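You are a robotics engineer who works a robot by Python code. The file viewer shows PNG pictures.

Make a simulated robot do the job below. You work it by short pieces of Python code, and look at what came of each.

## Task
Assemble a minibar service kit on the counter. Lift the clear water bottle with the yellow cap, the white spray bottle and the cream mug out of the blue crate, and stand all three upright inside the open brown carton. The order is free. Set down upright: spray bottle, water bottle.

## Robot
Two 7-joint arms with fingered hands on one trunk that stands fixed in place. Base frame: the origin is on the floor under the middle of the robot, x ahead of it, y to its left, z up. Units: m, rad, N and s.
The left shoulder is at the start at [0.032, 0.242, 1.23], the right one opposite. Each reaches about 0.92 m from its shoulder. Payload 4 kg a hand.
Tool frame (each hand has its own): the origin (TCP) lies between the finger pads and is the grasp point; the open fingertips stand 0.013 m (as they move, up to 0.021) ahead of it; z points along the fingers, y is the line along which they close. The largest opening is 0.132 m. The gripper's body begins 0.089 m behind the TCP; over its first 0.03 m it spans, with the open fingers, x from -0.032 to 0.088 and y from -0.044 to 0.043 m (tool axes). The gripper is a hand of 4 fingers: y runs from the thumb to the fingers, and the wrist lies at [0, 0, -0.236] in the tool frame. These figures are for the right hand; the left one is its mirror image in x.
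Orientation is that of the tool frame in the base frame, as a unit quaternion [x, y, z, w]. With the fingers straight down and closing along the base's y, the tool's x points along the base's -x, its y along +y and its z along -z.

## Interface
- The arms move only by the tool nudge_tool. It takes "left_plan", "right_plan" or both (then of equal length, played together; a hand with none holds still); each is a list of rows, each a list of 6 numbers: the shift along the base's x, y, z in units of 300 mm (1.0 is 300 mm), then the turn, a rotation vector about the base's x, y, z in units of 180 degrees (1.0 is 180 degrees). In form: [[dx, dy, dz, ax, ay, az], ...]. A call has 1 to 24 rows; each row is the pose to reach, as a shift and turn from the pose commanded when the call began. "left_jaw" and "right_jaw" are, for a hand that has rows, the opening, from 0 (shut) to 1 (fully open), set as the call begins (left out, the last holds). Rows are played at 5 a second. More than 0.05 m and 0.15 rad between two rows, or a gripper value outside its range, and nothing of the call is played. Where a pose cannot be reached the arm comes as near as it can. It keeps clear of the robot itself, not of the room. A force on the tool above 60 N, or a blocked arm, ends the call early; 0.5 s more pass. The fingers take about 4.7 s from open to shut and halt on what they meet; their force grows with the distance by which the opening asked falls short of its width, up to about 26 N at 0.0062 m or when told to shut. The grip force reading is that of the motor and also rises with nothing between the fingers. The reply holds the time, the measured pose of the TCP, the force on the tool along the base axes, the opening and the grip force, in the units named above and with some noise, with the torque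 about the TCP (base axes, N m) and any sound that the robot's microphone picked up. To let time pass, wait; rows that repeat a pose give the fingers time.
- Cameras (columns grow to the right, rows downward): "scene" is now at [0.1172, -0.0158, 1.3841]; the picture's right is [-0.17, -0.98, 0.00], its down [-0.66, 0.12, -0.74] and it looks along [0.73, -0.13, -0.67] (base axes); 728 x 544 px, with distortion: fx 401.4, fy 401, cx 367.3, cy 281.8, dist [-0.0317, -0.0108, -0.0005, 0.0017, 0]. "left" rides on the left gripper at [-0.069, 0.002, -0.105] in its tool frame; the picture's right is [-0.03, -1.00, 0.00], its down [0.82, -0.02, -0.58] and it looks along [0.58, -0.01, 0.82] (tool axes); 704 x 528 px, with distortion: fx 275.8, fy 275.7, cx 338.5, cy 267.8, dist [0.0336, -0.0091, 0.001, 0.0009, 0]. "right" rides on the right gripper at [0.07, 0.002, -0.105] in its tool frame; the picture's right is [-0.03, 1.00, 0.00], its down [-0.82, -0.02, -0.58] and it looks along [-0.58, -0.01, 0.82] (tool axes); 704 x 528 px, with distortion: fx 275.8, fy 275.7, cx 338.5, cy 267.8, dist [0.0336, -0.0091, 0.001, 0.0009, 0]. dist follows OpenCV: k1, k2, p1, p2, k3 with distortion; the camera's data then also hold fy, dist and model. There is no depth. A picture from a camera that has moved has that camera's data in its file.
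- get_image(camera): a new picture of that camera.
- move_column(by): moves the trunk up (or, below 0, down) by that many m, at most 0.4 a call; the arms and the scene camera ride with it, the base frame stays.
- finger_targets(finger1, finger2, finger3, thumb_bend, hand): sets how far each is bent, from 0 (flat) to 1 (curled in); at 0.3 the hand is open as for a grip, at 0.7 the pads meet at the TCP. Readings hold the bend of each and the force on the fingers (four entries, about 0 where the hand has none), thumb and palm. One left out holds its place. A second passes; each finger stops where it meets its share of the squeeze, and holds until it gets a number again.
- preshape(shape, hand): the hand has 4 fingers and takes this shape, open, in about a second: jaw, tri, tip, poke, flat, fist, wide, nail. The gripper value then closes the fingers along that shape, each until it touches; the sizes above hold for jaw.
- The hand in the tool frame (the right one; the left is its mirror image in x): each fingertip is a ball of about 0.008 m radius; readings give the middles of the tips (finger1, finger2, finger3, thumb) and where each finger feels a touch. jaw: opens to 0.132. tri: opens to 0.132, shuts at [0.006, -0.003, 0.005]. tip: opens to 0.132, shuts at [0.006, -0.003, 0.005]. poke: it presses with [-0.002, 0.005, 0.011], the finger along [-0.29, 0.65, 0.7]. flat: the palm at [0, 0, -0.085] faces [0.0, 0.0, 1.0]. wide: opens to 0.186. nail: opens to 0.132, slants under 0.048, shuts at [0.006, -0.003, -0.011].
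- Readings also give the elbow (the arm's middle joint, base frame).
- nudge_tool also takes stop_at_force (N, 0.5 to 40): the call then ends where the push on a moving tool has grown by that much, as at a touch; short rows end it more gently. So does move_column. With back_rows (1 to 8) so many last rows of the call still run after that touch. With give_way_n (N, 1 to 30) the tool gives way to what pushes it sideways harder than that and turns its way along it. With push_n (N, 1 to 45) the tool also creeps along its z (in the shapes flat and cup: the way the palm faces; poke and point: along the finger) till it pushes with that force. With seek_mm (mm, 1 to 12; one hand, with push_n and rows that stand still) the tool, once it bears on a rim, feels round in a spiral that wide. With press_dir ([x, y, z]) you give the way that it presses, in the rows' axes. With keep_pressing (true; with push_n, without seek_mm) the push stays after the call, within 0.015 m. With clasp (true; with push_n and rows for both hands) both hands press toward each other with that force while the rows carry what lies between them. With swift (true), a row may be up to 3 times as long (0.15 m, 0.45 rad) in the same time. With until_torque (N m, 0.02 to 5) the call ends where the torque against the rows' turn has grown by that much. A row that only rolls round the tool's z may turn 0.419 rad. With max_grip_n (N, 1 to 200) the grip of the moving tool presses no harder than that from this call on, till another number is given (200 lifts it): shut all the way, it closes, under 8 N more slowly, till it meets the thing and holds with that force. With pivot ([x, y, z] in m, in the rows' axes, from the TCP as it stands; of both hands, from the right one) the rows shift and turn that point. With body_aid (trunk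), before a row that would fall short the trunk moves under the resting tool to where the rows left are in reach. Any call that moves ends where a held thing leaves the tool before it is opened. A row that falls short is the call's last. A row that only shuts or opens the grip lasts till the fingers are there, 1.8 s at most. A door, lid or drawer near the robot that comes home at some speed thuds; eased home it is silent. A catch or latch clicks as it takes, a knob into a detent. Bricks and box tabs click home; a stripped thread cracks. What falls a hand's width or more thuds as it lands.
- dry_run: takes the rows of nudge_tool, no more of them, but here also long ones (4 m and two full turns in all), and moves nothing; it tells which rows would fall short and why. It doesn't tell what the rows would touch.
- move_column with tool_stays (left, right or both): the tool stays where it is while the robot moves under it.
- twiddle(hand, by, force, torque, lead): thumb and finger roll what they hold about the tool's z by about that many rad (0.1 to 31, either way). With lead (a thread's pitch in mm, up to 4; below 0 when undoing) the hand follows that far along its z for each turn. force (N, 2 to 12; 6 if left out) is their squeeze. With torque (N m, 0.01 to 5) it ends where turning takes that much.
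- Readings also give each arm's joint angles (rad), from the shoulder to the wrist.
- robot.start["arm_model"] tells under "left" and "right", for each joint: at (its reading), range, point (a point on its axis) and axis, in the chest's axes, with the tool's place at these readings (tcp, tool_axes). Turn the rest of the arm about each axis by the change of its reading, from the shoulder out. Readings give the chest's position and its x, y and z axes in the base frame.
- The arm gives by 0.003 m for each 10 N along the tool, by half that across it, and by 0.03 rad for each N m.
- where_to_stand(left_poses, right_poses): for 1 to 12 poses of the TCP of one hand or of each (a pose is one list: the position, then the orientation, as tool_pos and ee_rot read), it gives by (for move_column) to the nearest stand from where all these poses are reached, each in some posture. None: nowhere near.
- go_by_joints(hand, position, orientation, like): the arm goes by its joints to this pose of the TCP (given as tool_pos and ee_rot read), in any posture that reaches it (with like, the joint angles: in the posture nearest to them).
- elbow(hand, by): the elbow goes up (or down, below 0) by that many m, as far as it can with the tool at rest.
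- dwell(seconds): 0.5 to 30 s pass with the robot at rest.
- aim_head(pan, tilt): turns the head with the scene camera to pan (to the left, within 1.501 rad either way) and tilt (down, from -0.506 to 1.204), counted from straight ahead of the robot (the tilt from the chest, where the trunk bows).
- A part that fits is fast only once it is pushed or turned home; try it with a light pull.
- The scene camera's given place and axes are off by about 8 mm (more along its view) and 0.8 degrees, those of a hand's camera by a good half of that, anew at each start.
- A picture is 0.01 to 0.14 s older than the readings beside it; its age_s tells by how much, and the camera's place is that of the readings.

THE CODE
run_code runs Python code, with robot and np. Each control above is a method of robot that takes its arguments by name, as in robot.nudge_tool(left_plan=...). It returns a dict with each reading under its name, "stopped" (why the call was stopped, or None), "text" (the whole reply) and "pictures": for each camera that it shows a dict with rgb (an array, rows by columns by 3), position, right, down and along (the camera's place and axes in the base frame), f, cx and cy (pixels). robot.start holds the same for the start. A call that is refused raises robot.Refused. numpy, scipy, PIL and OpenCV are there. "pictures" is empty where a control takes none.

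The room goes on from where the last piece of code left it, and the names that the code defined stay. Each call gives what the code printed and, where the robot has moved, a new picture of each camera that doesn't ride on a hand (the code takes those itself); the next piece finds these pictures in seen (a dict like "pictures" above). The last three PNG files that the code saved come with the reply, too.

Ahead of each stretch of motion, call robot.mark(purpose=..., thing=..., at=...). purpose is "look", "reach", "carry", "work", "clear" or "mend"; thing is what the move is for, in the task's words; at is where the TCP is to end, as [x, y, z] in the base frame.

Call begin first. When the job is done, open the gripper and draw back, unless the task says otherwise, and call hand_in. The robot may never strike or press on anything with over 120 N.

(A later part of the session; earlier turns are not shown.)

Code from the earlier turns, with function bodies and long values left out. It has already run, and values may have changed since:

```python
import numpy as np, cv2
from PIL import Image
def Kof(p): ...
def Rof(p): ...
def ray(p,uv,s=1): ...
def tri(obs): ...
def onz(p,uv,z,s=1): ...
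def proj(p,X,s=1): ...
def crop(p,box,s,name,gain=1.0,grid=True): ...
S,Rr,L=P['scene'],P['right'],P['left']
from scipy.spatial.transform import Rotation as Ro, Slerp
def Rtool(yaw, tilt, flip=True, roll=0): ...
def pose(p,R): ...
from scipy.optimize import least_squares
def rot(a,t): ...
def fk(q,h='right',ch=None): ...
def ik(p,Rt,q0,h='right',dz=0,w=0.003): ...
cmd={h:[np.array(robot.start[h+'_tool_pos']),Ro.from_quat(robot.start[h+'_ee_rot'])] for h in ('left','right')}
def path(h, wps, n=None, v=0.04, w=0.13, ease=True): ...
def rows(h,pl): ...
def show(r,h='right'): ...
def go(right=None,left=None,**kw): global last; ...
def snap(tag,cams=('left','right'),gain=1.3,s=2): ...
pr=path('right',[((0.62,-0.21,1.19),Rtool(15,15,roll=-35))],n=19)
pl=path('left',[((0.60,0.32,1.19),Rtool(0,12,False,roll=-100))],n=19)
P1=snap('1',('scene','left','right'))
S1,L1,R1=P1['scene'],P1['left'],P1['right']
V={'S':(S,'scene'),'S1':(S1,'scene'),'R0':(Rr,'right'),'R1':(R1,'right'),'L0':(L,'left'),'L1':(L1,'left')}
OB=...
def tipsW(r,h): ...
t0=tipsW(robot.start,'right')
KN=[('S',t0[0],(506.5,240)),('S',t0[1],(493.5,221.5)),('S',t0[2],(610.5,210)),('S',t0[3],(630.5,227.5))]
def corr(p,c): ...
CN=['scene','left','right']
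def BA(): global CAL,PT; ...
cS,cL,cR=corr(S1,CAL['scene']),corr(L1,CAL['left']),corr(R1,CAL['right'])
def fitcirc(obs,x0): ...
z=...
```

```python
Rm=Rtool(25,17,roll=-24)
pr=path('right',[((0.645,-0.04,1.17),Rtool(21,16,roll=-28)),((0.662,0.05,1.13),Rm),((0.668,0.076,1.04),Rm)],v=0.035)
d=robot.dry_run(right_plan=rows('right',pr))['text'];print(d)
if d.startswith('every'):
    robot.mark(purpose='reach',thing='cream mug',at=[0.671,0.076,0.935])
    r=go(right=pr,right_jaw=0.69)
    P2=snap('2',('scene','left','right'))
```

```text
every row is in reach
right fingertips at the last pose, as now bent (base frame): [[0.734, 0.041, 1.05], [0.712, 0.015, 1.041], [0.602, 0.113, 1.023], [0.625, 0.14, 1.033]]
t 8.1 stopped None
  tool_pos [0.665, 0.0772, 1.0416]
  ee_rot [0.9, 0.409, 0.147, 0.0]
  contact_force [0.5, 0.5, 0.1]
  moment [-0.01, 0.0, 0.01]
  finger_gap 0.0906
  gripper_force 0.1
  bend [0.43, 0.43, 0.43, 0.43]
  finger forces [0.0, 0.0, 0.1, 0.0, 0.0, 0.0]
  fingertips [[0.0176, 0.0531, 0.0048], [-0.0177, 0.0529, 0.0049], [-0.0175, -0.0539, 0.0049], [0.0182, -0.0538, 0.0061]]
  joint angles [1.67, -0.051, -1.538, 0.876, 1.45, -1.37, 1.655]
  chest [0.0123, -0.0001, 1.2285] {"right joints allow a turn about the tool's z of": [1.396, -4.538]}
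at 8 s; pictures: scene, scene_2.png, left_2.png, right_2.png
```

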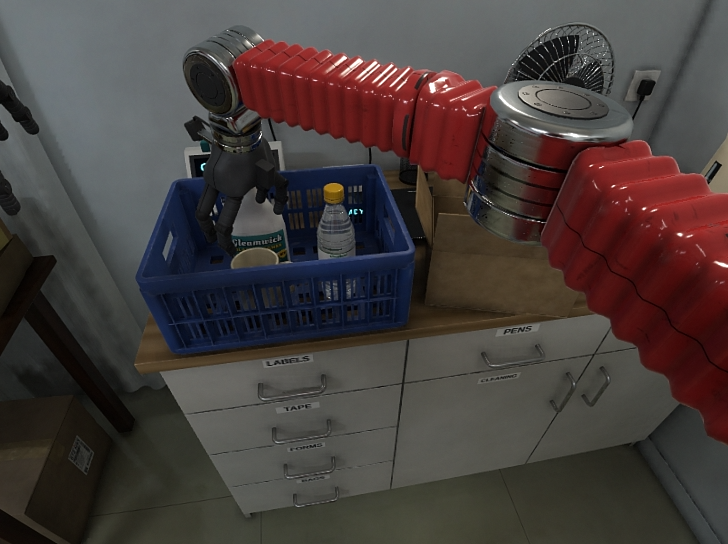

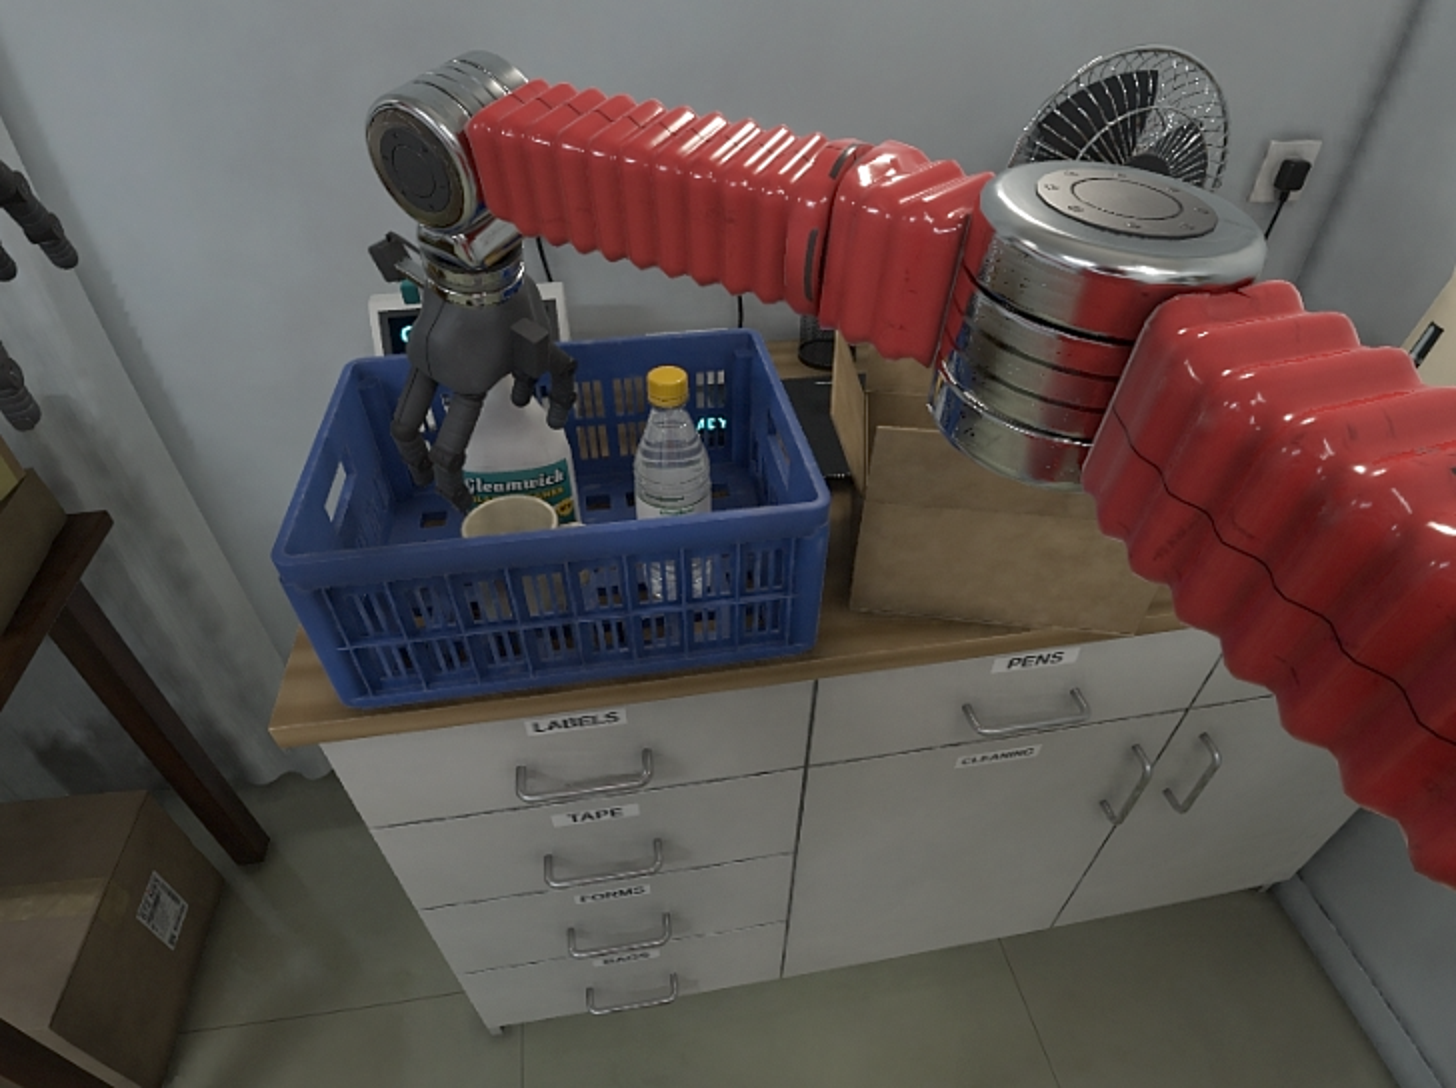

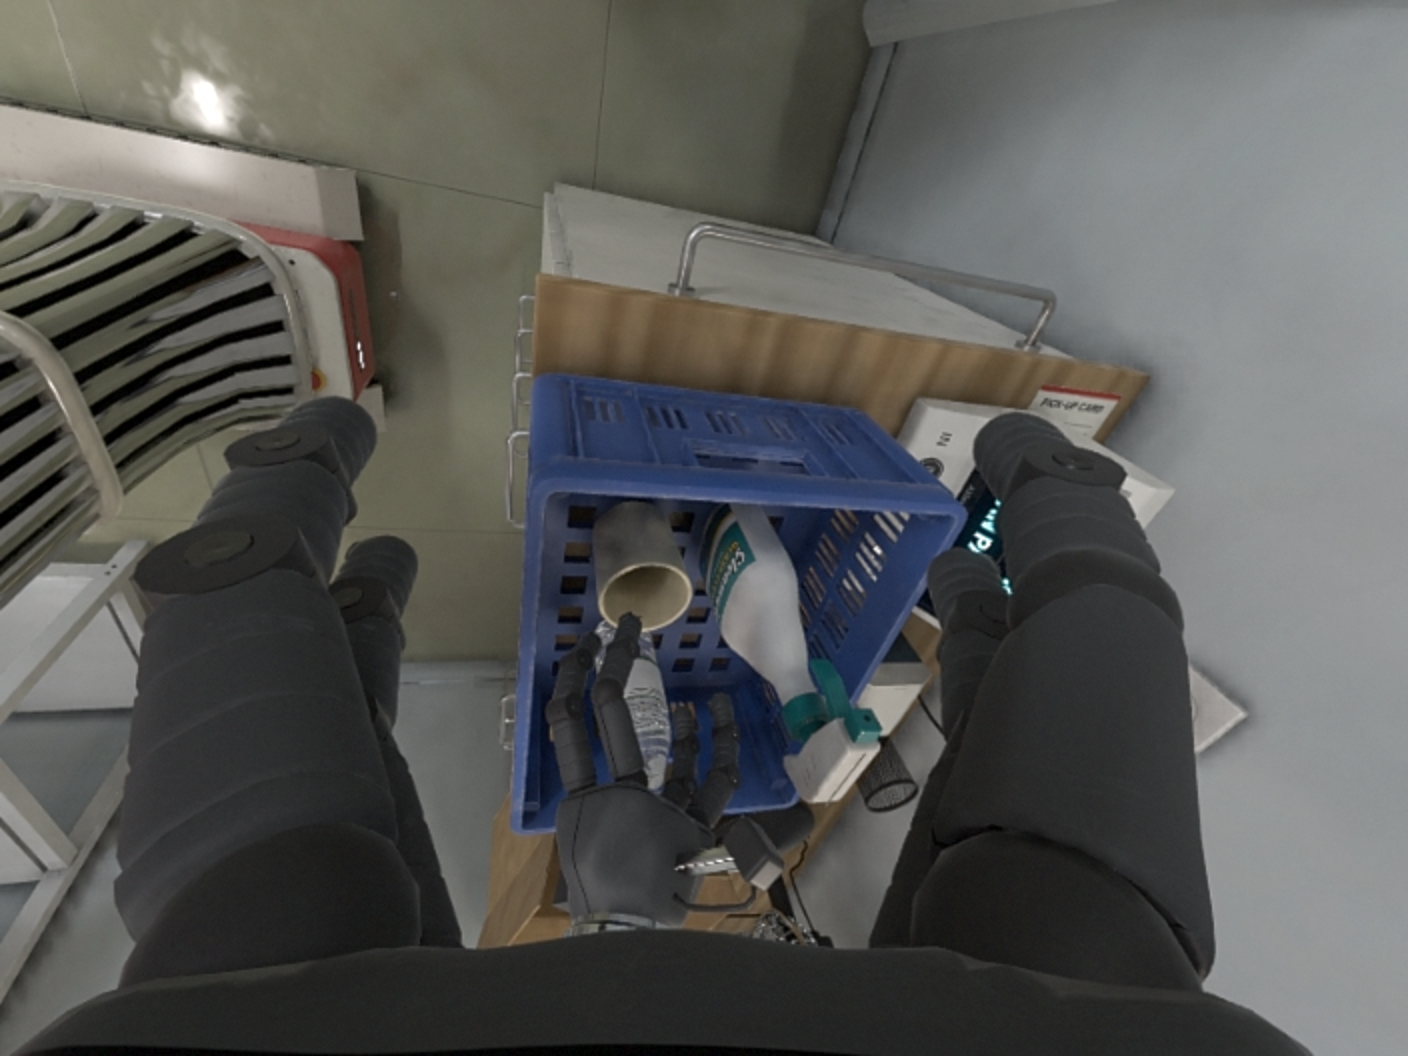

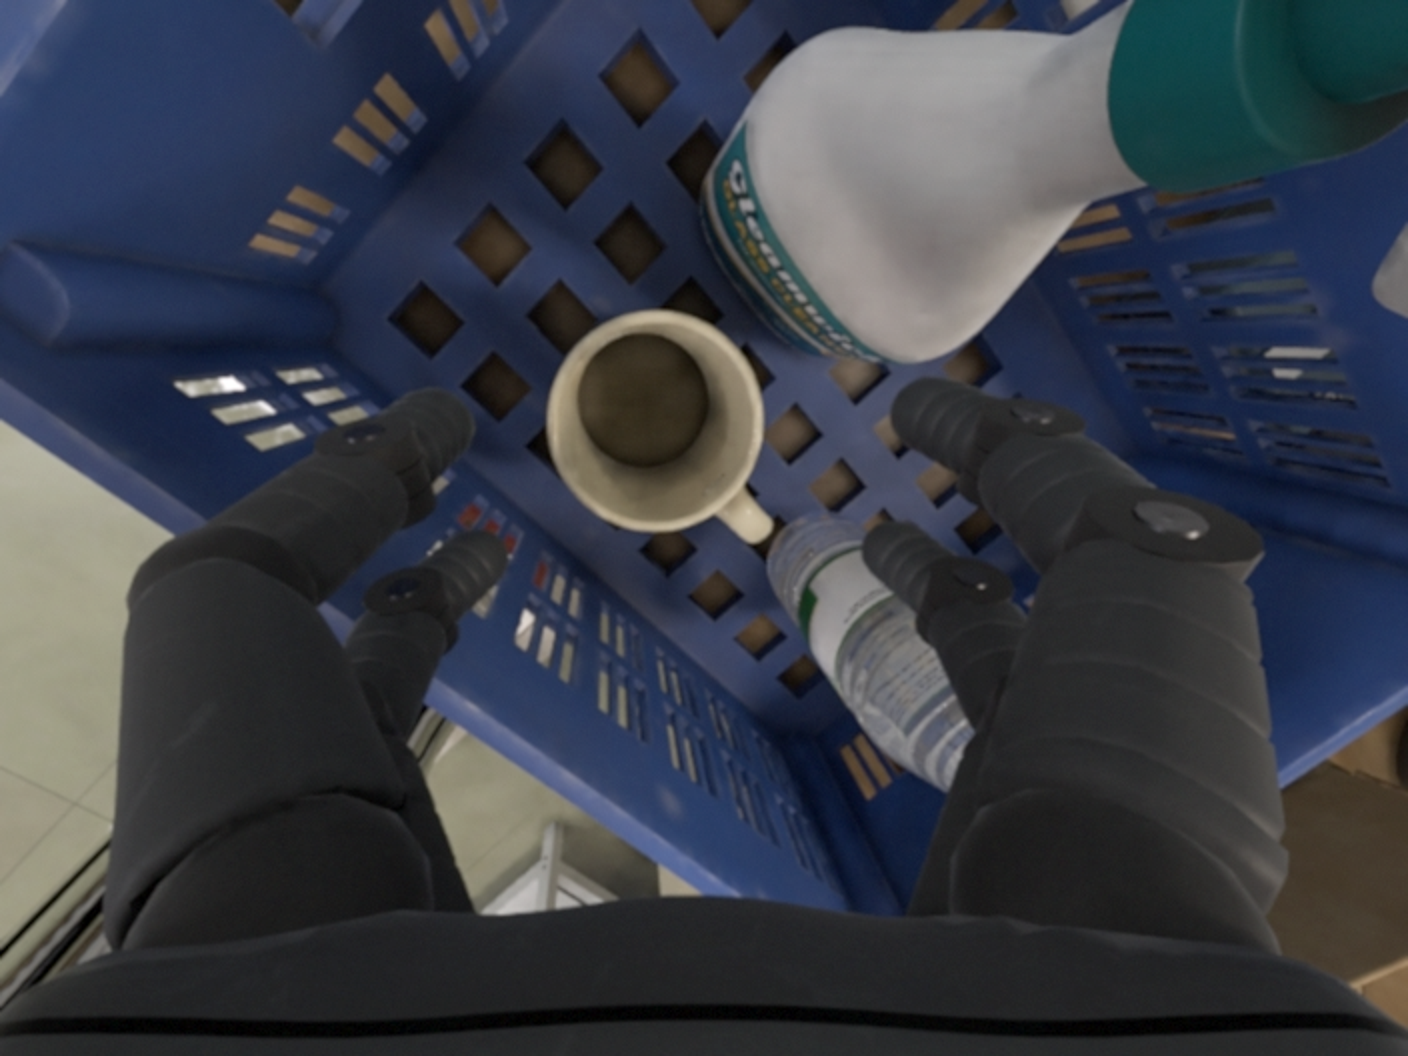

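```python
def avgsnap(c,n=6):
    rs=[robot.get_image(camera=c) for _ in range(n)];ps=[r['pictures'][c] for r in rs];p=dict(ps[0])
    p['rgb']=np.mean([q['rgb'] for q in ps],0).astype(np.uint8)
    for k in ('position','right','down','along'): p[k]=np.mean([q[k] for q in ps],0)
    if 'right_tool_pos' in rs[0]:
        p['tcp']=np.mean([r['right_tool_pos'] for r in rs],0);p['tcps']=np.std([r['right_tool_pos'] for r in rs],0)
        p['R']=Ro.from_quat([r['right_ee_rot'] for r in rs]).mean();p['tips']=np.mean([tipsW(r,'right') for r in rs],0)
    return p
R2=avgsnap('right');print(R2.get('tcp'),R2.get('tcps'),R2['position'],P2['right']['position'])
V['R2']=(R2,'right');V['L2']=(P2['left'],'left');V['S2']=(P2['scene'],'scene')
OB['label']['R2']=(373,60)
BA()
cS,cL,cR=corr(S1,CAL['scene']),corr(L1,CAL['left']),corr(R2,CAL['right'])
mr=[(u/2,v/2) for u,v in [(547,420),(575,346),(655,309),(735,340),(765,418),(738,492),(655,533),(580,501)]]
print('mug',fitcirc([(cR,mr),(cS,[(230.3,265.5),(235,255.5),(245,249),(257,246.5),(270,249.5),(278.3,259)]),(cL,[(298.5,300),(305,288),(326,280.8),(340,285),(345.5,295),(339,308),(318,315),(304,310.5)])],[.66,.08,.95,.04]))
print('handle',onz(cR,(762,535),0.94,2),onz(cR,(730,503),0.95,2))
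print('spray front',[onz(cR,u,0.963,2) for u in [(746,120),(755,190),(790,265),(830,315),(888,358)]])
def overlay(p,pts,box,s,name,rad=0.008,gain=1.5):
    crop(p,box,s,name,gain);a=np.array(Image.open(name))
    for X in pts:
        u=proj(p,X)[0];d=(X-p['position'])@p['along']
        cv2.circle(a,(int((u[0]-box[0]+.5)*s),int((u[1]-box[1]+.5)*s)),max(1,int(rad/d*p['f']*s)),(255,0,0),1)
    Image.fromarray(a).save(name)
tp=tipsW(r,'right')
overlay(cR,tp,(150,120,550,340),3,'a.png');overlay(corr(P2['left'],CAL['left']),tp,(250,270,450,470),5,'b.png');overlay(corr(P2['scene'],CAL['scene']),tp,(180,140,320,280),6,'c.png')
```

```text
None None [0.6839 0.1138 1.1597] [0.6839 0.1138 1.1597]
rms 0.5338716154090253 2.1201577100848112 {'scene': array([ 0.0012, -0.0039,  0.0096, -0.0096, -0.0014,  0.0024]), 'left': array([ 0.0006,  0.0007,  0.0056,  0.0067,  0.0032, -0.0004]), 'right': array([ 0.0005,  0.0023,  0.0008,  0.0054,  0.0039, -0.0045])}
lflapN [ 0.6375 -0.1835  1.0581]
lflapF [ 0.7974 -0.2331  1.0577]
nflapL [ 0.5988 -0.2069  1.0682]
nflapR [ 0.5236 -0.4516  1.0683]
fflapL [ 0.8173 -0.2739  1.0669]
rflapN [ 0.5426 -0.4914  1.0594]
ntl [ 0.6234 -0.2141  0.9807]
ntr [ 0.5468 -0.4591  0.9812]
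ftl [ 0.7934 -0.2668  0.9821]
nbr [ 0.5484 -0.4587  0.8554]
cc [0.5762 0.2871 0.8485]
cap [ 0.6798 -0.0635  1.0775]
label [0.755  0.1252 0.9637]
trig [0.7693 0.1163 1.063 ]
cnr [ 0.5825 -0.1598  1.0208]
cnl [0.5828 0.2139 1.022 ]
pen [ 1.106  -0.3207  0.9489]
mug (array([0.6718, 0.0768, 0.9591, 0.0394]), np.float64(0.0017490806105166443))
handle [0.6714 0.0103 0.94  ] [0.6717 0.0348 0.95  ]
spray front [array([0.7553, 0.1256, 0.963 ]), array([0.7457, 0.1102, 0.963 ]), array([0.7406, 0.0862, 0.963 ]), array([0.7411, 0.0648, 0.963 ]), array([0.7477, 0.0389, 0.963 ])]
at 8 s; pictures: a.png, b.png, c.png
```

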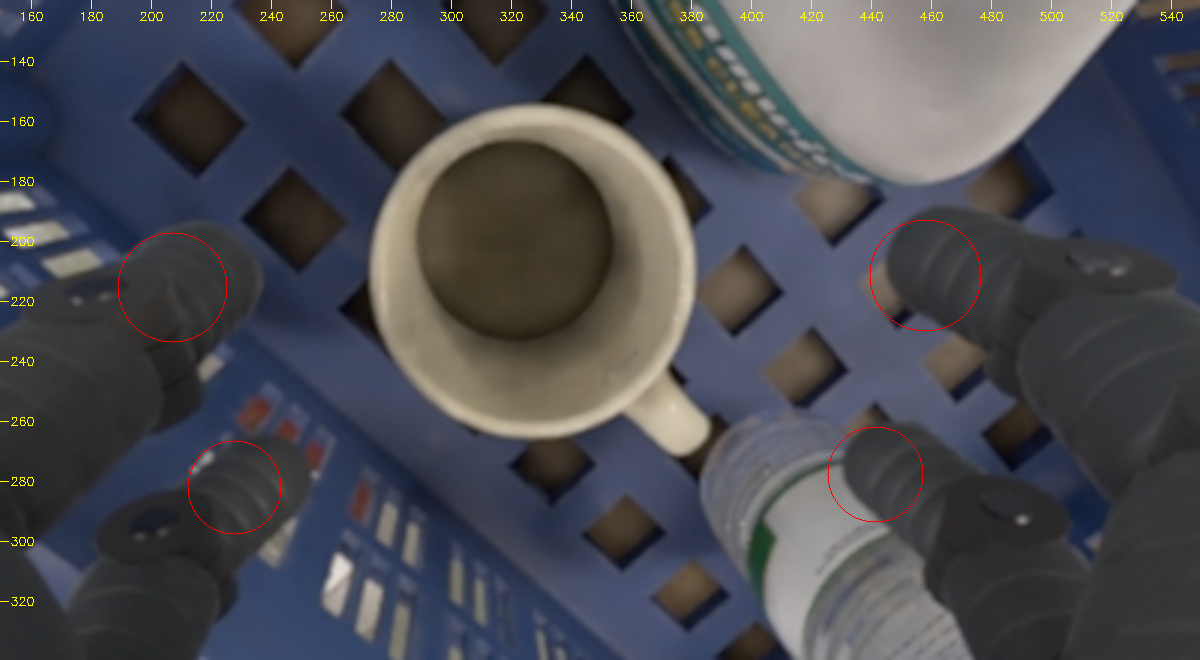

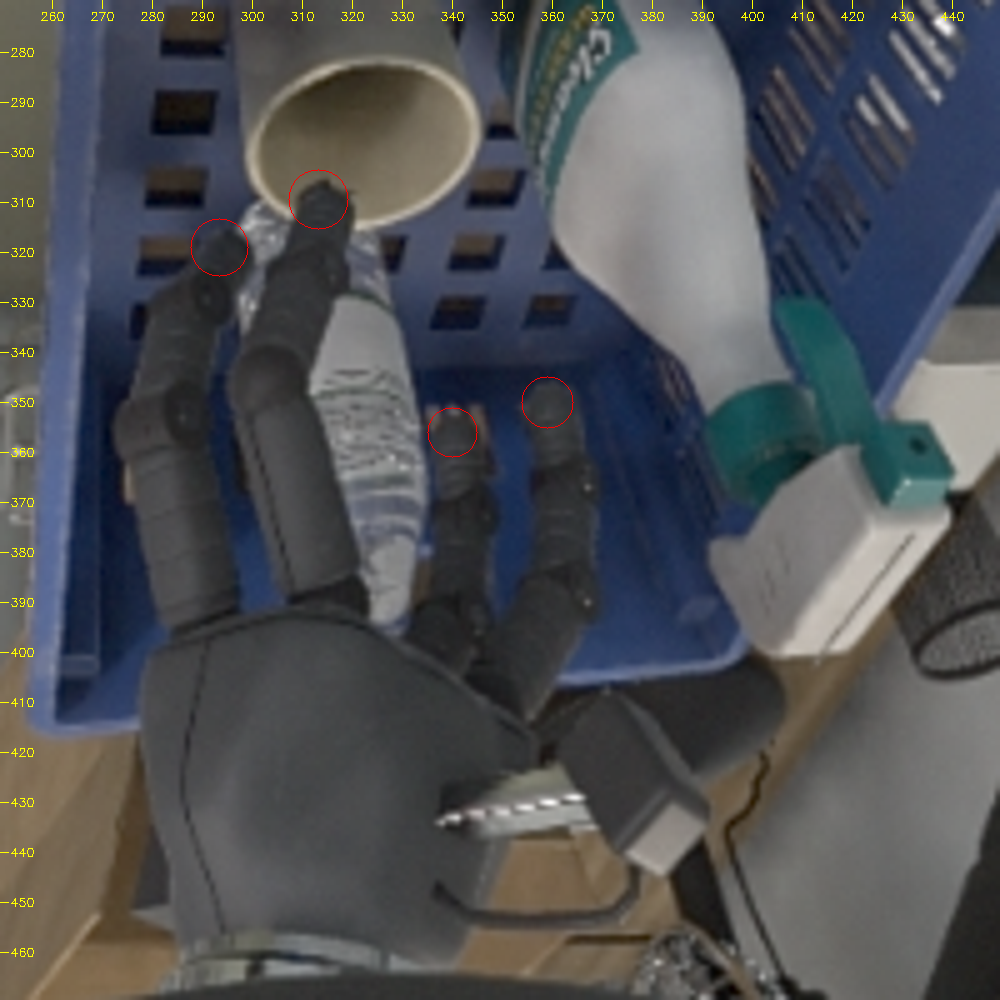

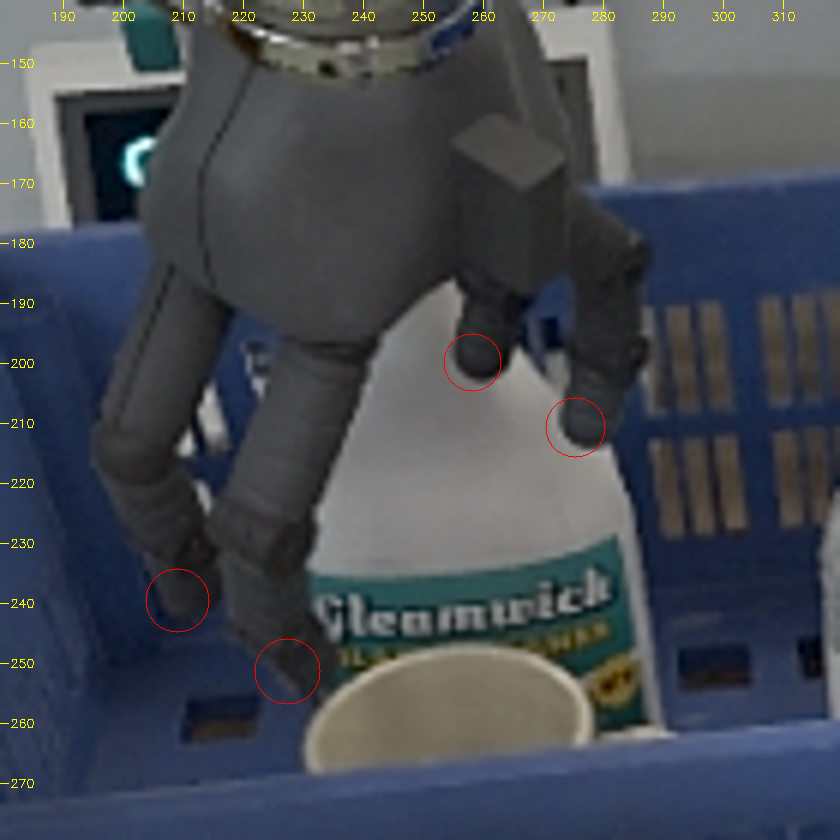

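```python
Rq=Ro.from_quat(r['right_ee_rot'])
print('tcp from cam',R2['position']-Rq.apply([0.07,0.002,-0.105]),r['right_tool_pos'],cmd['right'][0])
print('start',Rr['position']-Ro.from_quat(robot.start['right_ee_rot']).apply([0.07,0.002,-0.105]),robot.start['right_tool_pos'])
print('1',R1['position']-Ro.from_quat([0.899,0.418,0.129,0.024]).apply([0.07,0.002,-0.105]))
KN+=[('R2',(tp[0]+tp[3])/2,(341.2,208.9)),('R2',(tp[1]+tp[2])/2,(342.2,276.7)),
 ('L2',tp[0],(358.7,350.5)),('L2',tp[1],(340.5,357.5)),('L2',tp[2],(294.3,320)),('L2',tp[3],(314.3,311)),
 ('S2',tp[0],(259.6,198.3)),('S2',tp[1],(277.3,209.5)),('S2',tp[2],(229,250.5)),('S2',tp[3],(210.5,238))]
BA()
cS,cL,cR=corr(S1,CAL['scene']),corr(L1,CAL['left']),corr(R2,CAL['right'])
print('mug',fitcirc([(cR,mr),(cS,[(230.3,265.5),(235,255.5),(245,249),(257,246.5),(270,249.5),(278.3,259)]),(cL,[(298.5,300),(305,288),(326,280.8),(340,285),(345.5,295),(339,308),(318,315),(304,310.5)])],[.66,.08,.95,.04]))
print('mugR',np.mean([onz(cR,u,0.959) for u in mr],0))
print('handle',onz(cR,(762,535),0.94,2),onz(cR,(730,503),0.95,2))
cL2,cS2=corr(P2['left'],CAL['left']),corr(P2['scene'],CAL['scene'])
for n,a,b in [('thumb mid',(303,345),(200,214)),('f3 mid',(280,354),(222,227)),('cam',(378,428),(192,130))]:
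    X,e=tri([ray(cL2,a),ray(cS2,b)]);print(n,Rq.inv().apply(X-r['right_tool_pos']),e)
```

```text
tcp from cam [0.6667 0.0762 1.0405] [0.665, 0.0772, 1.0416] [0.668 0.076 1.04 ]
start [ 0.4569 -0.298   1.1372] [0.456, -0.2969, 1.1374]
1 [ 0.6181 -0.2101  1.1922]
rms 0.6429028191904553 3.004838626519245 {'scene': array([ 0.0016, -0.0031,  0.0091, -0.0103, -0.0005,  0.0042]), 'left': array([ 0.0001, -0.0011,  0.0058,  0.0096,  0.0033, -0.    ]), 'right': array([-0.0011,  0.0035,  0.0007,  0.0024, -0.0004, -0.0017])}
lflapN [ 0.6368 -0.1834  1.0585]
lflapF [ 0.7972 -0.2324  1.0579]
nflapL [ 0.5982 -0.2069  1.0686]
nflapR [ 0.5239 -0.4517  1.0684]
fflapL [ 0.8177 -0.2733  1.0667]
rflapN [ 0.543  -0.4915  1.0596]
ntl [ 0.623  -0.2139  0.981 ]
ntr [ 0.5475 -0.4594  0.9813]
ftl [ 0.7937 -0.2662  0.9818]
nbr [ 0.5488 -0.4588  0.8555]
cc [0.576  0.2874 0.8478]
cap [ 0.6792 -0.063   1.0775]
label [0.754  0.1259 0.9637]
trig [0.7682 0.1174 1.0632]
cnr [ 0.5817 -0.1597  1.021 ]
cnl [0.5823 0.2145 1.0214]
pen [ 1.1039 -0.3189  0.9504]
mug (array([0.671 , 0.0772, 0.959 , 0.0394]), np.float64(0.0015628254765378824))
mugR [0.6723 0.0794 0.959 ]
handle [0.6707 0.0103 0.94  ] [0.6709 0.0349 0.95  ]
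thumb mid [ 0.0189 -0.0594 -0.0504] [np.float64(0.0008760444069654446), np.float64(0.0008760444069653058)]
f3 mid [-0.0193 -0.0583 -0.0506] [np.float64(0.0014905079373390049), np.float64(0.0014905079373390868)]
cam [ 0.0782  0.0013 -0.1234] [np.float64(0.0009401445545623213), np.float64(0.0009401445545625512)]
at 8 s; pictures: none, as the robot has not moved
```

```python
robot.mark(purpose='reach',thing='cream mug',at=[0.671,0.0775,0.937])
r=go(right=path('right',[((0.671,0.0775,0.99),Rm),((0.671,0.0775,0.937),Rm)],v=0.02))
if not r['stopped'] and np.linalg.norm(r['right_contact_force'])<3:
    r=go(right=[tuple(cmd['right'])],right_jaw=0.0)
    print(r['text'])
P3=snap('3')
```

```text
t 10.4 stopped None
  tool_pos [0.6693, 0.0782, 0.9376]
  ee_rot [0.9, 0.409, 0.147, 0.0]
  contact_force [0.3, 0.2, -0.6]
  moment [-0.03, -0.02, 0.01]
  finger_gap 0.0906
  gripper_force 0.2
  bend [0.43, 0.43, 0.43, 0.43]
  finger forces [0.1, 0.0, 0.0, 0.0, 0.1, 0.0]
  fingertips [[0.0176, 0.0531, 0.0048], [-0.0177, 0.0529, 0.0049], [-0.0175, -0.0539, 0.0049], [0.0182, -0.0538, 0.0061]]
  joint angles [1.522, -0.072, -1.607, 0.827, 1.381, -1.223, 1.648]
  chest [0.0124, -0.0001, 1.2288] {"right joints allow a turn about the tool's z of": [1.396, -4.538]}
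t 12.3 stopped None
  tool_pos [0.6691, 0.0781, 0.9372]
  ee_rot [0.9, 0.411, 0.146, 0.0]
  contact_force [-1.0, 0.8, -0.2]
  moment [-0.01, 0.06, -0.01]
  finger_gap 0.065
  gripper_force 25.9
  bend [0.52, 0.52, 0.49, 0.49]
  finger forces [23.4, 21.6, 22.8, 0.0, 20.6, 0.0]
  fingertips [[0.0184, 0.0381, 0.0049], [-0.0184, 0.0385, 0.0047], [-0.0179, -0.0417, 0.0052], [0.0191, -0.042, 0.005]]
  joint angles [1.52, -0.072, -1.607, 0.824, 1.382, -1.225, 1.646]
  chest [0.0125, 0.0, 1.2288] {'left_mean force': [-0.07, 0.0, -0.05], 'right_mean force': [-0.14, 0.08, 0.16], 'right_touch': [[0.0173, 0.0341, 0.0045], [-0.016, 0.0342, 0.0045], [-0.017, -0.0383, 0.0062], [0.0157, -0.0383, 0.0049]], "right joints allow a turn about the tool's z of": [1.396, -4.538]}
time_s: 12.3
left_tool_pos: [0.6006, 0.3213, 1.1893]
left_ee_rot: [0.761, -0.64, 0.079, -0.067]
left_contact_force: [1.1, -0.6, -1.1]
left_mean force: [-0.07, 0.0, -0.05]
left_moment: [0.02, 0.02, -0.01]
left_finger_gap: 0.1318
left_gripper_force: 0.0
left_shape: jaw
left_bend: [0.3, 0.3, 0.3, 0.3]
left_finger forces: [0.1, 0.0, 0.0, 0.0, 0.0, 0.0]
left_fingertips: [[-0.0183, 0.0733, 0.0048], [0.0177, 0.0742, 0.0048], [0.0179, -0.0741, 0.0051], [-0.0186, -0.0747, 0.0046]]
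left_joint angles: [2.0, 0.812, -1.614, 1.407, -1.466, 1.672, 0.771]
left_elbow: [0.2774, 0.4782, 1.3275]
right_tool_pos: [0.6691, 0.0781, 0.9372]
right_ee_rot: [0.9, 0.411, 0.146, 0.0]
right_contact_force: [-1.0, 0.8, -0.2]
right_mean force: [-0.14, 0.08, 0.16]
right_moment: [-0.01, 0.06, -0.01]
right_finger_gap: 0.065
right_gripper_force: 25.9
right_shape: jaw
right_bend: [0.52, 0.52, 0.49, 0.49]
right_finger forces: [23.4, 21.6, 22.8, 0.0, 20.6, 0.0]
right_fingertips: [[0.0184, 0.0381, 0.0049], [-0.0184, 0.0385, 0.0047], [-0.0179, -0.0417, 0.0052], [0.0191, -0.042, 0.005]]
right_touch: [[0.0173, 0.0341, 0.0045], [-0.016, 0.0342, 0.0045], [-0.017, -0.0383, 0.0062], [0.0157, -0.0383, 0.0049]]
right_joint angles: [1.52, -0.072, -1.607, 0.824, 1.382, -1.225, 1.646]
right_elbow: [0.3782, -0.1872, 1.1966]
right joints allow a turn about the tool's z of: [1.396, -4.538]
trunk travel left (down, up): [-0.456, 0.299]
chest position: [0.0125, 0.0, 1.2288]
chest axes: [[0.999, 0.0, -0.0456], [0.0, 1.0, 0.0], [0.0456, 0.0, 0.999]]
head pan, tilt: [-0.175, 0.74]
at 12 s; pictures: scene, left_3.png, right_3.png
```

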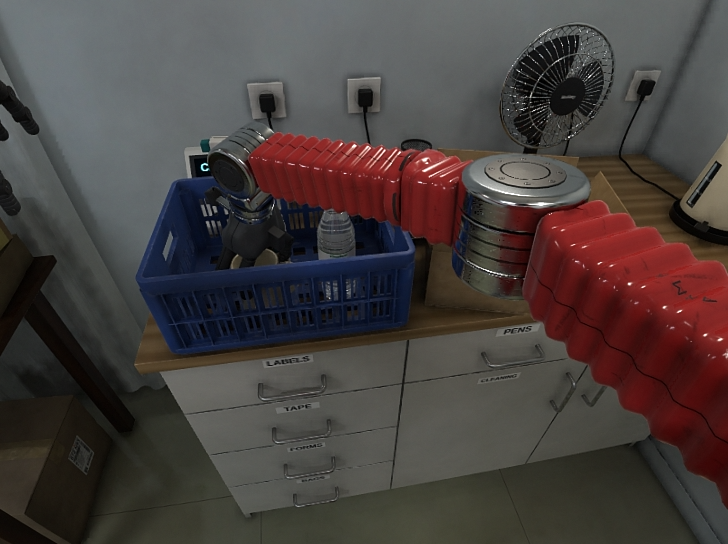

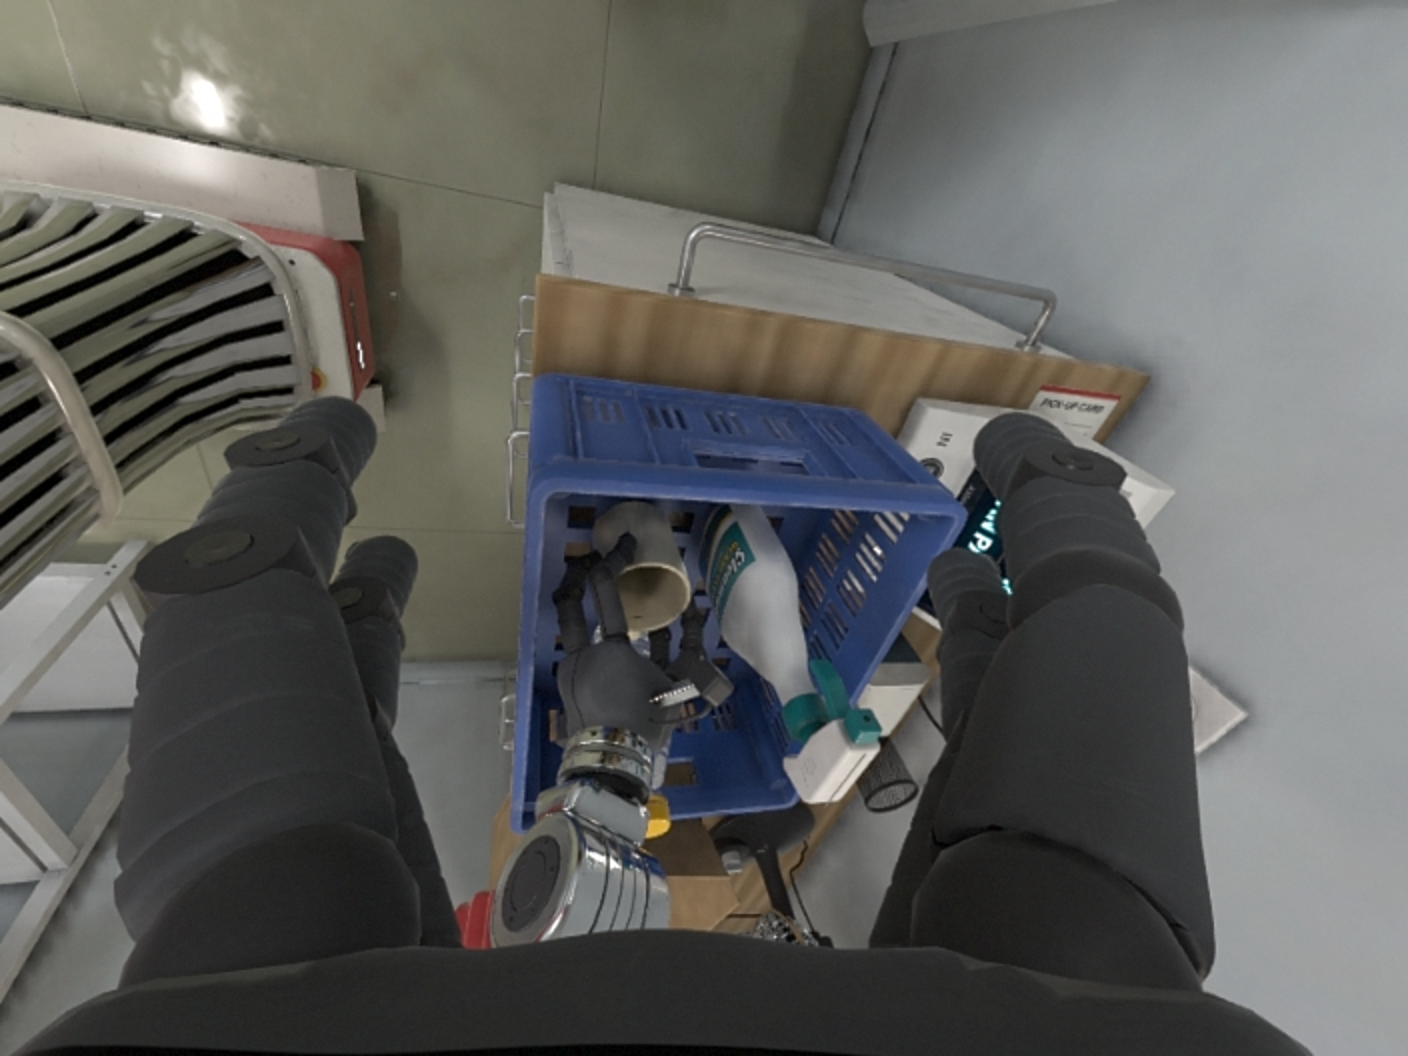

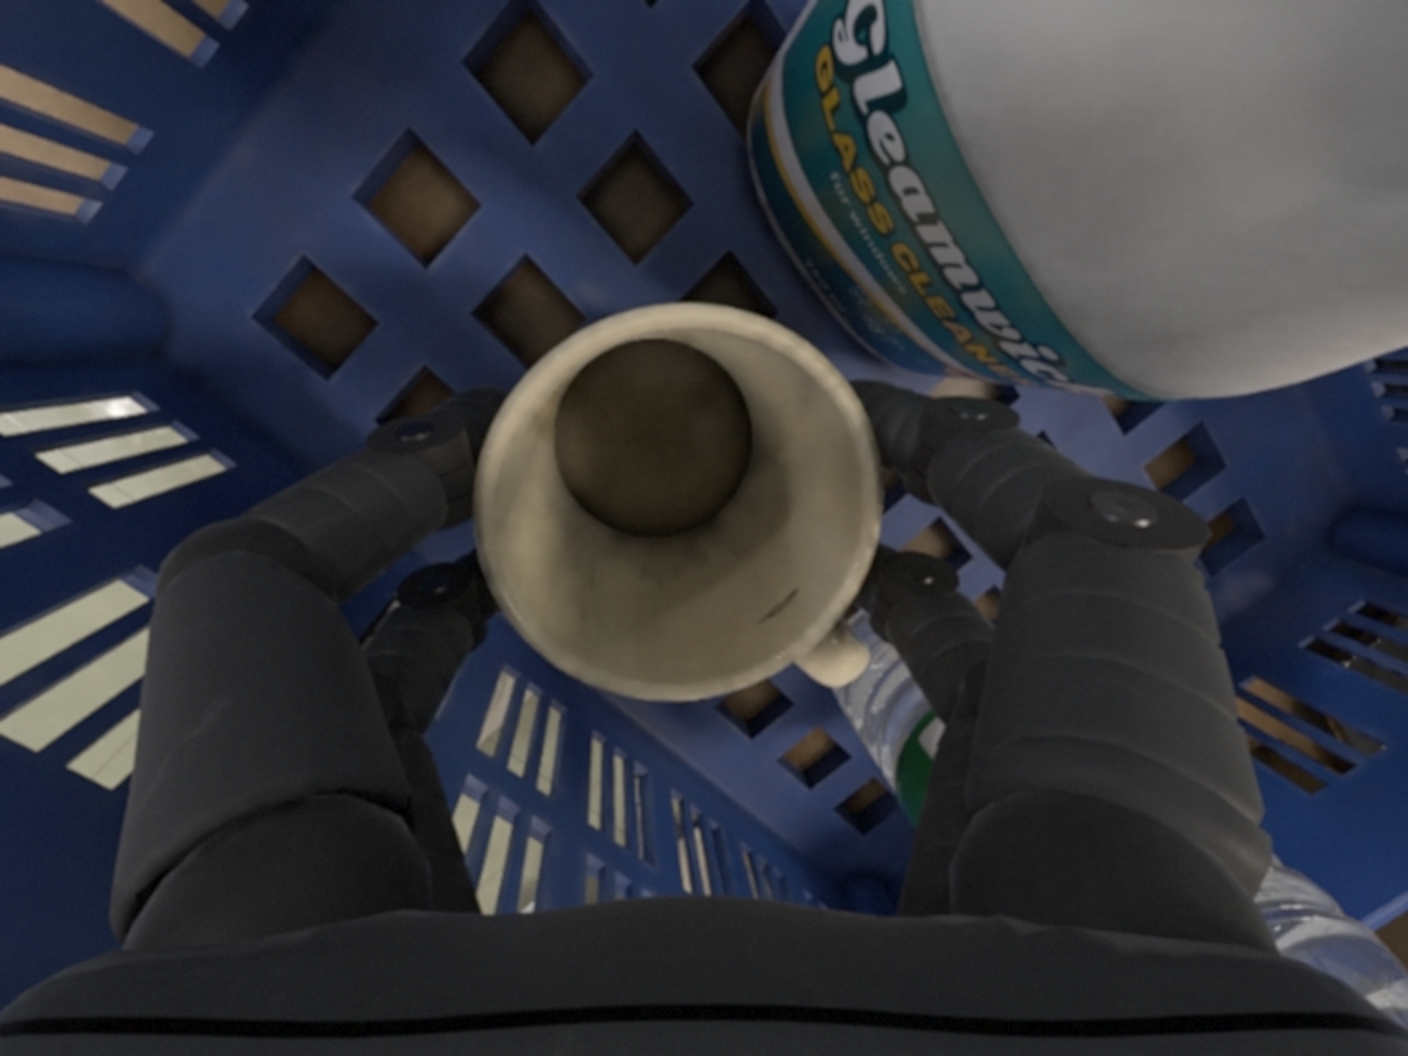

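```python
C0=(PT['ntr']+PT['ftl'])/2;C0[2]=0
ea=PT['ftl']-PT['ntl'];eb=PT['ntl']-PT['ntr'];print(np.linalg.norm(ea),np.linalg.norm(eb))
ang=(np.arctan2(ea[1],ea[0])+np.arctan2(eb[1],eb[0])-np.pi/2)/2;RC=Ro.from_euler('z',ang);print(C0,np.degrees(ang))
HA,HB=0.087,0.126
def toC(X): return RC.inv().apply(np.array(X)-C0)
def fromC(x): return RC.apply(np.array(x,float))+C0
for n in ['lflapN','lflapF','nflapL','nflapR','fflapL','rflapN']: print(n,toC(PT[n]))
def handsph(ty):
    s=[];ky=0.059+(ty-0.053)*0.33
    for sx in (-.018,.018):
        for sy in (-1,1):
            s+=[(sx,sy*ty,.005,.008),(sx,sy*(ty*.6+ky*.4+.002),-.018,.010),(sx,sy*ky,-.05,.012),(sx,sy*(ky+.03)/2,-.075,.012)]
            s+=[(sx*.5,sy*.022,-.11,.025),(sx*.5,sy*.022,-.14,.025)]
    s+=[(0,0,-.18,.036),(0,0,-.236,.06),(.075,0,-.115,.024),(-.04,0,-.11,.012),(-.04,0,-.14,.012)]
    return np.array(s)
def cartclear(Xs,rs):
    out=[]
    for x,rr in zip(toC(Xs),rs):
        best=1
        for v,H,fl,zt in ((x[0],HA,.027,1.068),(-x[0],HA,.027,1.068),(x[1],HB,.034,1.059),(-x[1],HB,.034,1.059)):
            for A,B in (((H,.855),(H,.981)),((H,.981),(H+fl,zt))):
                A=np.array(A);B=np.array(B);q=np.array([v,x[2]]);t=np.clip((q-A)@(B-A)/((B-A)@(B-A)),0,1)
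                best=min(best,np.linalg.norm(q-A-t*(B-A))-rr)
        out.append(best)
    return np.array(out)
hs=handsph(0.05)
mugoff=np.array([0.671,0.078,0])-np.array([0.6695,0.078,0])
for dy in (-10,-20,-30,-40,-50,-60,-70):
    Rz=Ro.from_euler('z',dy,degrees=True);row=[]
    for a,b in ((0.0,-0.05),(0.015,-0.05),(0.025,-0.05),(0.015,-0.045)):
        m=fromC((a,b,0));t=m-Rz.apply(mugoff)+[0,0,.934]
        c=cartclear(t+(Rz*Rm).apply(hs[:,:3]),hs[:,3]);hc=cartclear([m+Rz.apply([0,-.064,.93])],[.007])
        row.append((round(c.min(),3),int(c.argmin()),round(hc[0],3)))
    print(dy,[tuple(map(float,x)) for x in row])
```

```text
0.17853733090512322 0.2568243054408519
[ 0.6706 -0.3628  0.    ] -17.05855744450187
lflapN [-0.085   0.1616  1.0585]
lflapF [0.0828 0.1618 1.0579]
nflapL [-0.1149  0.1278  1.0686]
nflapR [-0.1141 -0.128   1.0684]
fflapL [0.1144 0.1287 1.0667]
rflapN [-0.0842 -0.1605  1.0596]
-10 [(0.004, 2.0, 0.005), (0.009, 8.0, 0.005), (0.004, 19.0, 0.005), (0.014, 19.0, 0.01)]
-20 [(0.005, 8.0, 0.005), (0.005, 8.0, 0.005), (0.005, 8.0, 0.005), (0.01, 8.0, 0.01)]
-30 [(0.004, 8.0, 0.007), (0.004, 8.0, 0.007), (0.004, 8.0, 0.007), (0.009, 8.0, 0.012)]
-40 [(0.004, 8.0, 0.01), (0.004, 8.0, 0.01), (0.004, 8.0, 0.01), (0.009, 8.0, 0.015)]
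-50 [(0.006, 8.0, 0.015), (0.006, 8.0, 0.015), (0.006, 8.0, 0.015), (0.011, 8.0, 0.02)]
-60 [(0.01, 8.0, 0.022), (0.01, 8.0, 0.022), (0.01, 8.0, 0.022), (0.015, 8.0, 0.027)]
-70 [(0.014, 19.0, 0.029), (0.014, 19.0, 0.03), (0.014, 19.0, 0.03), (0.019, 19.0, 0.035)]
at 12 s; pictures: none, as the robot has not moved
```

```python
def Rz(d): return Ro.from_euler('z',d,degrees=True)
Rm2=Rz(-66)*Rm
mug_t=fromC((0.003,-0.053,0))-Rz(-66).apply(mugoff);print(mug_t)
pr=path('right',[((0.668,0.0775,1.04),Rm),((0.66,0.055,1.155),Rz(-2)*Rm),((0.655,-0.04,1.20),Rz(-15)*Rm),((0.655,-0.24,1.19),Rz(-42)*Rm),((0.657,-0.37,1.15),Rz(-61)*Rm),(mug_t+[0,0,1.07],Rm2)],n=24)
d=robot.dry_run(right_plan=rows('right',pr))['text'];print(d)
if d.startswith('every'):
    robot.mark(purpose='carry',thing='cream mug',at=[float(mug_t[0]),float(mug_t[1]),0.934])
    r=go(right=pr)
    P4=snap('4',('right',))
```

```text
[ 0.6573 -0.413   0.    ]
every row is in reach
right fingertips at the last pose, as now bent (base frame): [[0.662, -0.454, 1.076], [0.629, -0.444, 1.066], [0.653, -0.369, 1.057], [0.688, -0.379, 1.067]]
t 17.7 stopped None
  tool_pos [0.6566, -0.4119, 1.0712]
  ee_rot [0.978, -0.144, 0.123, 0.081]
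  contact_force [0.6, 0.6, -3.2]
  moment [0.03, 0.0, 0.03]
  finger_gap 0.0631
  gripper_force 25.2
  bend [0.52, 0.52, 0.5, 0.5]
  finger forces [23.6, 26.7, 24.7, 0.1, 25.9, 0.0]
  fingertips [[0.0175, 0.0366, 0.0058], [-0.0185, 0.0368, 0.0051], [-0.0179, -0.0417, 0.0052], [0.0192, -0.0413, 0.0046]]
  joint angles [1.754, 0.808, -1.602, 1.244, 1.368, -1.546, 2.292]
  chest [0.0126, -0.0001, 1.2284] {'right_touch': [[0.0175, 0.0323, 0.0037], [-0.0169, 0.0328, 0.0045], [-0.0165, -0.0378, 0.0045], [0.0175, -0.0372, 0.004]], "right joints allow a turn about the tool's z of": [0.698, -5.236]}
at 18 s; pictures: scene, right_4.png
```

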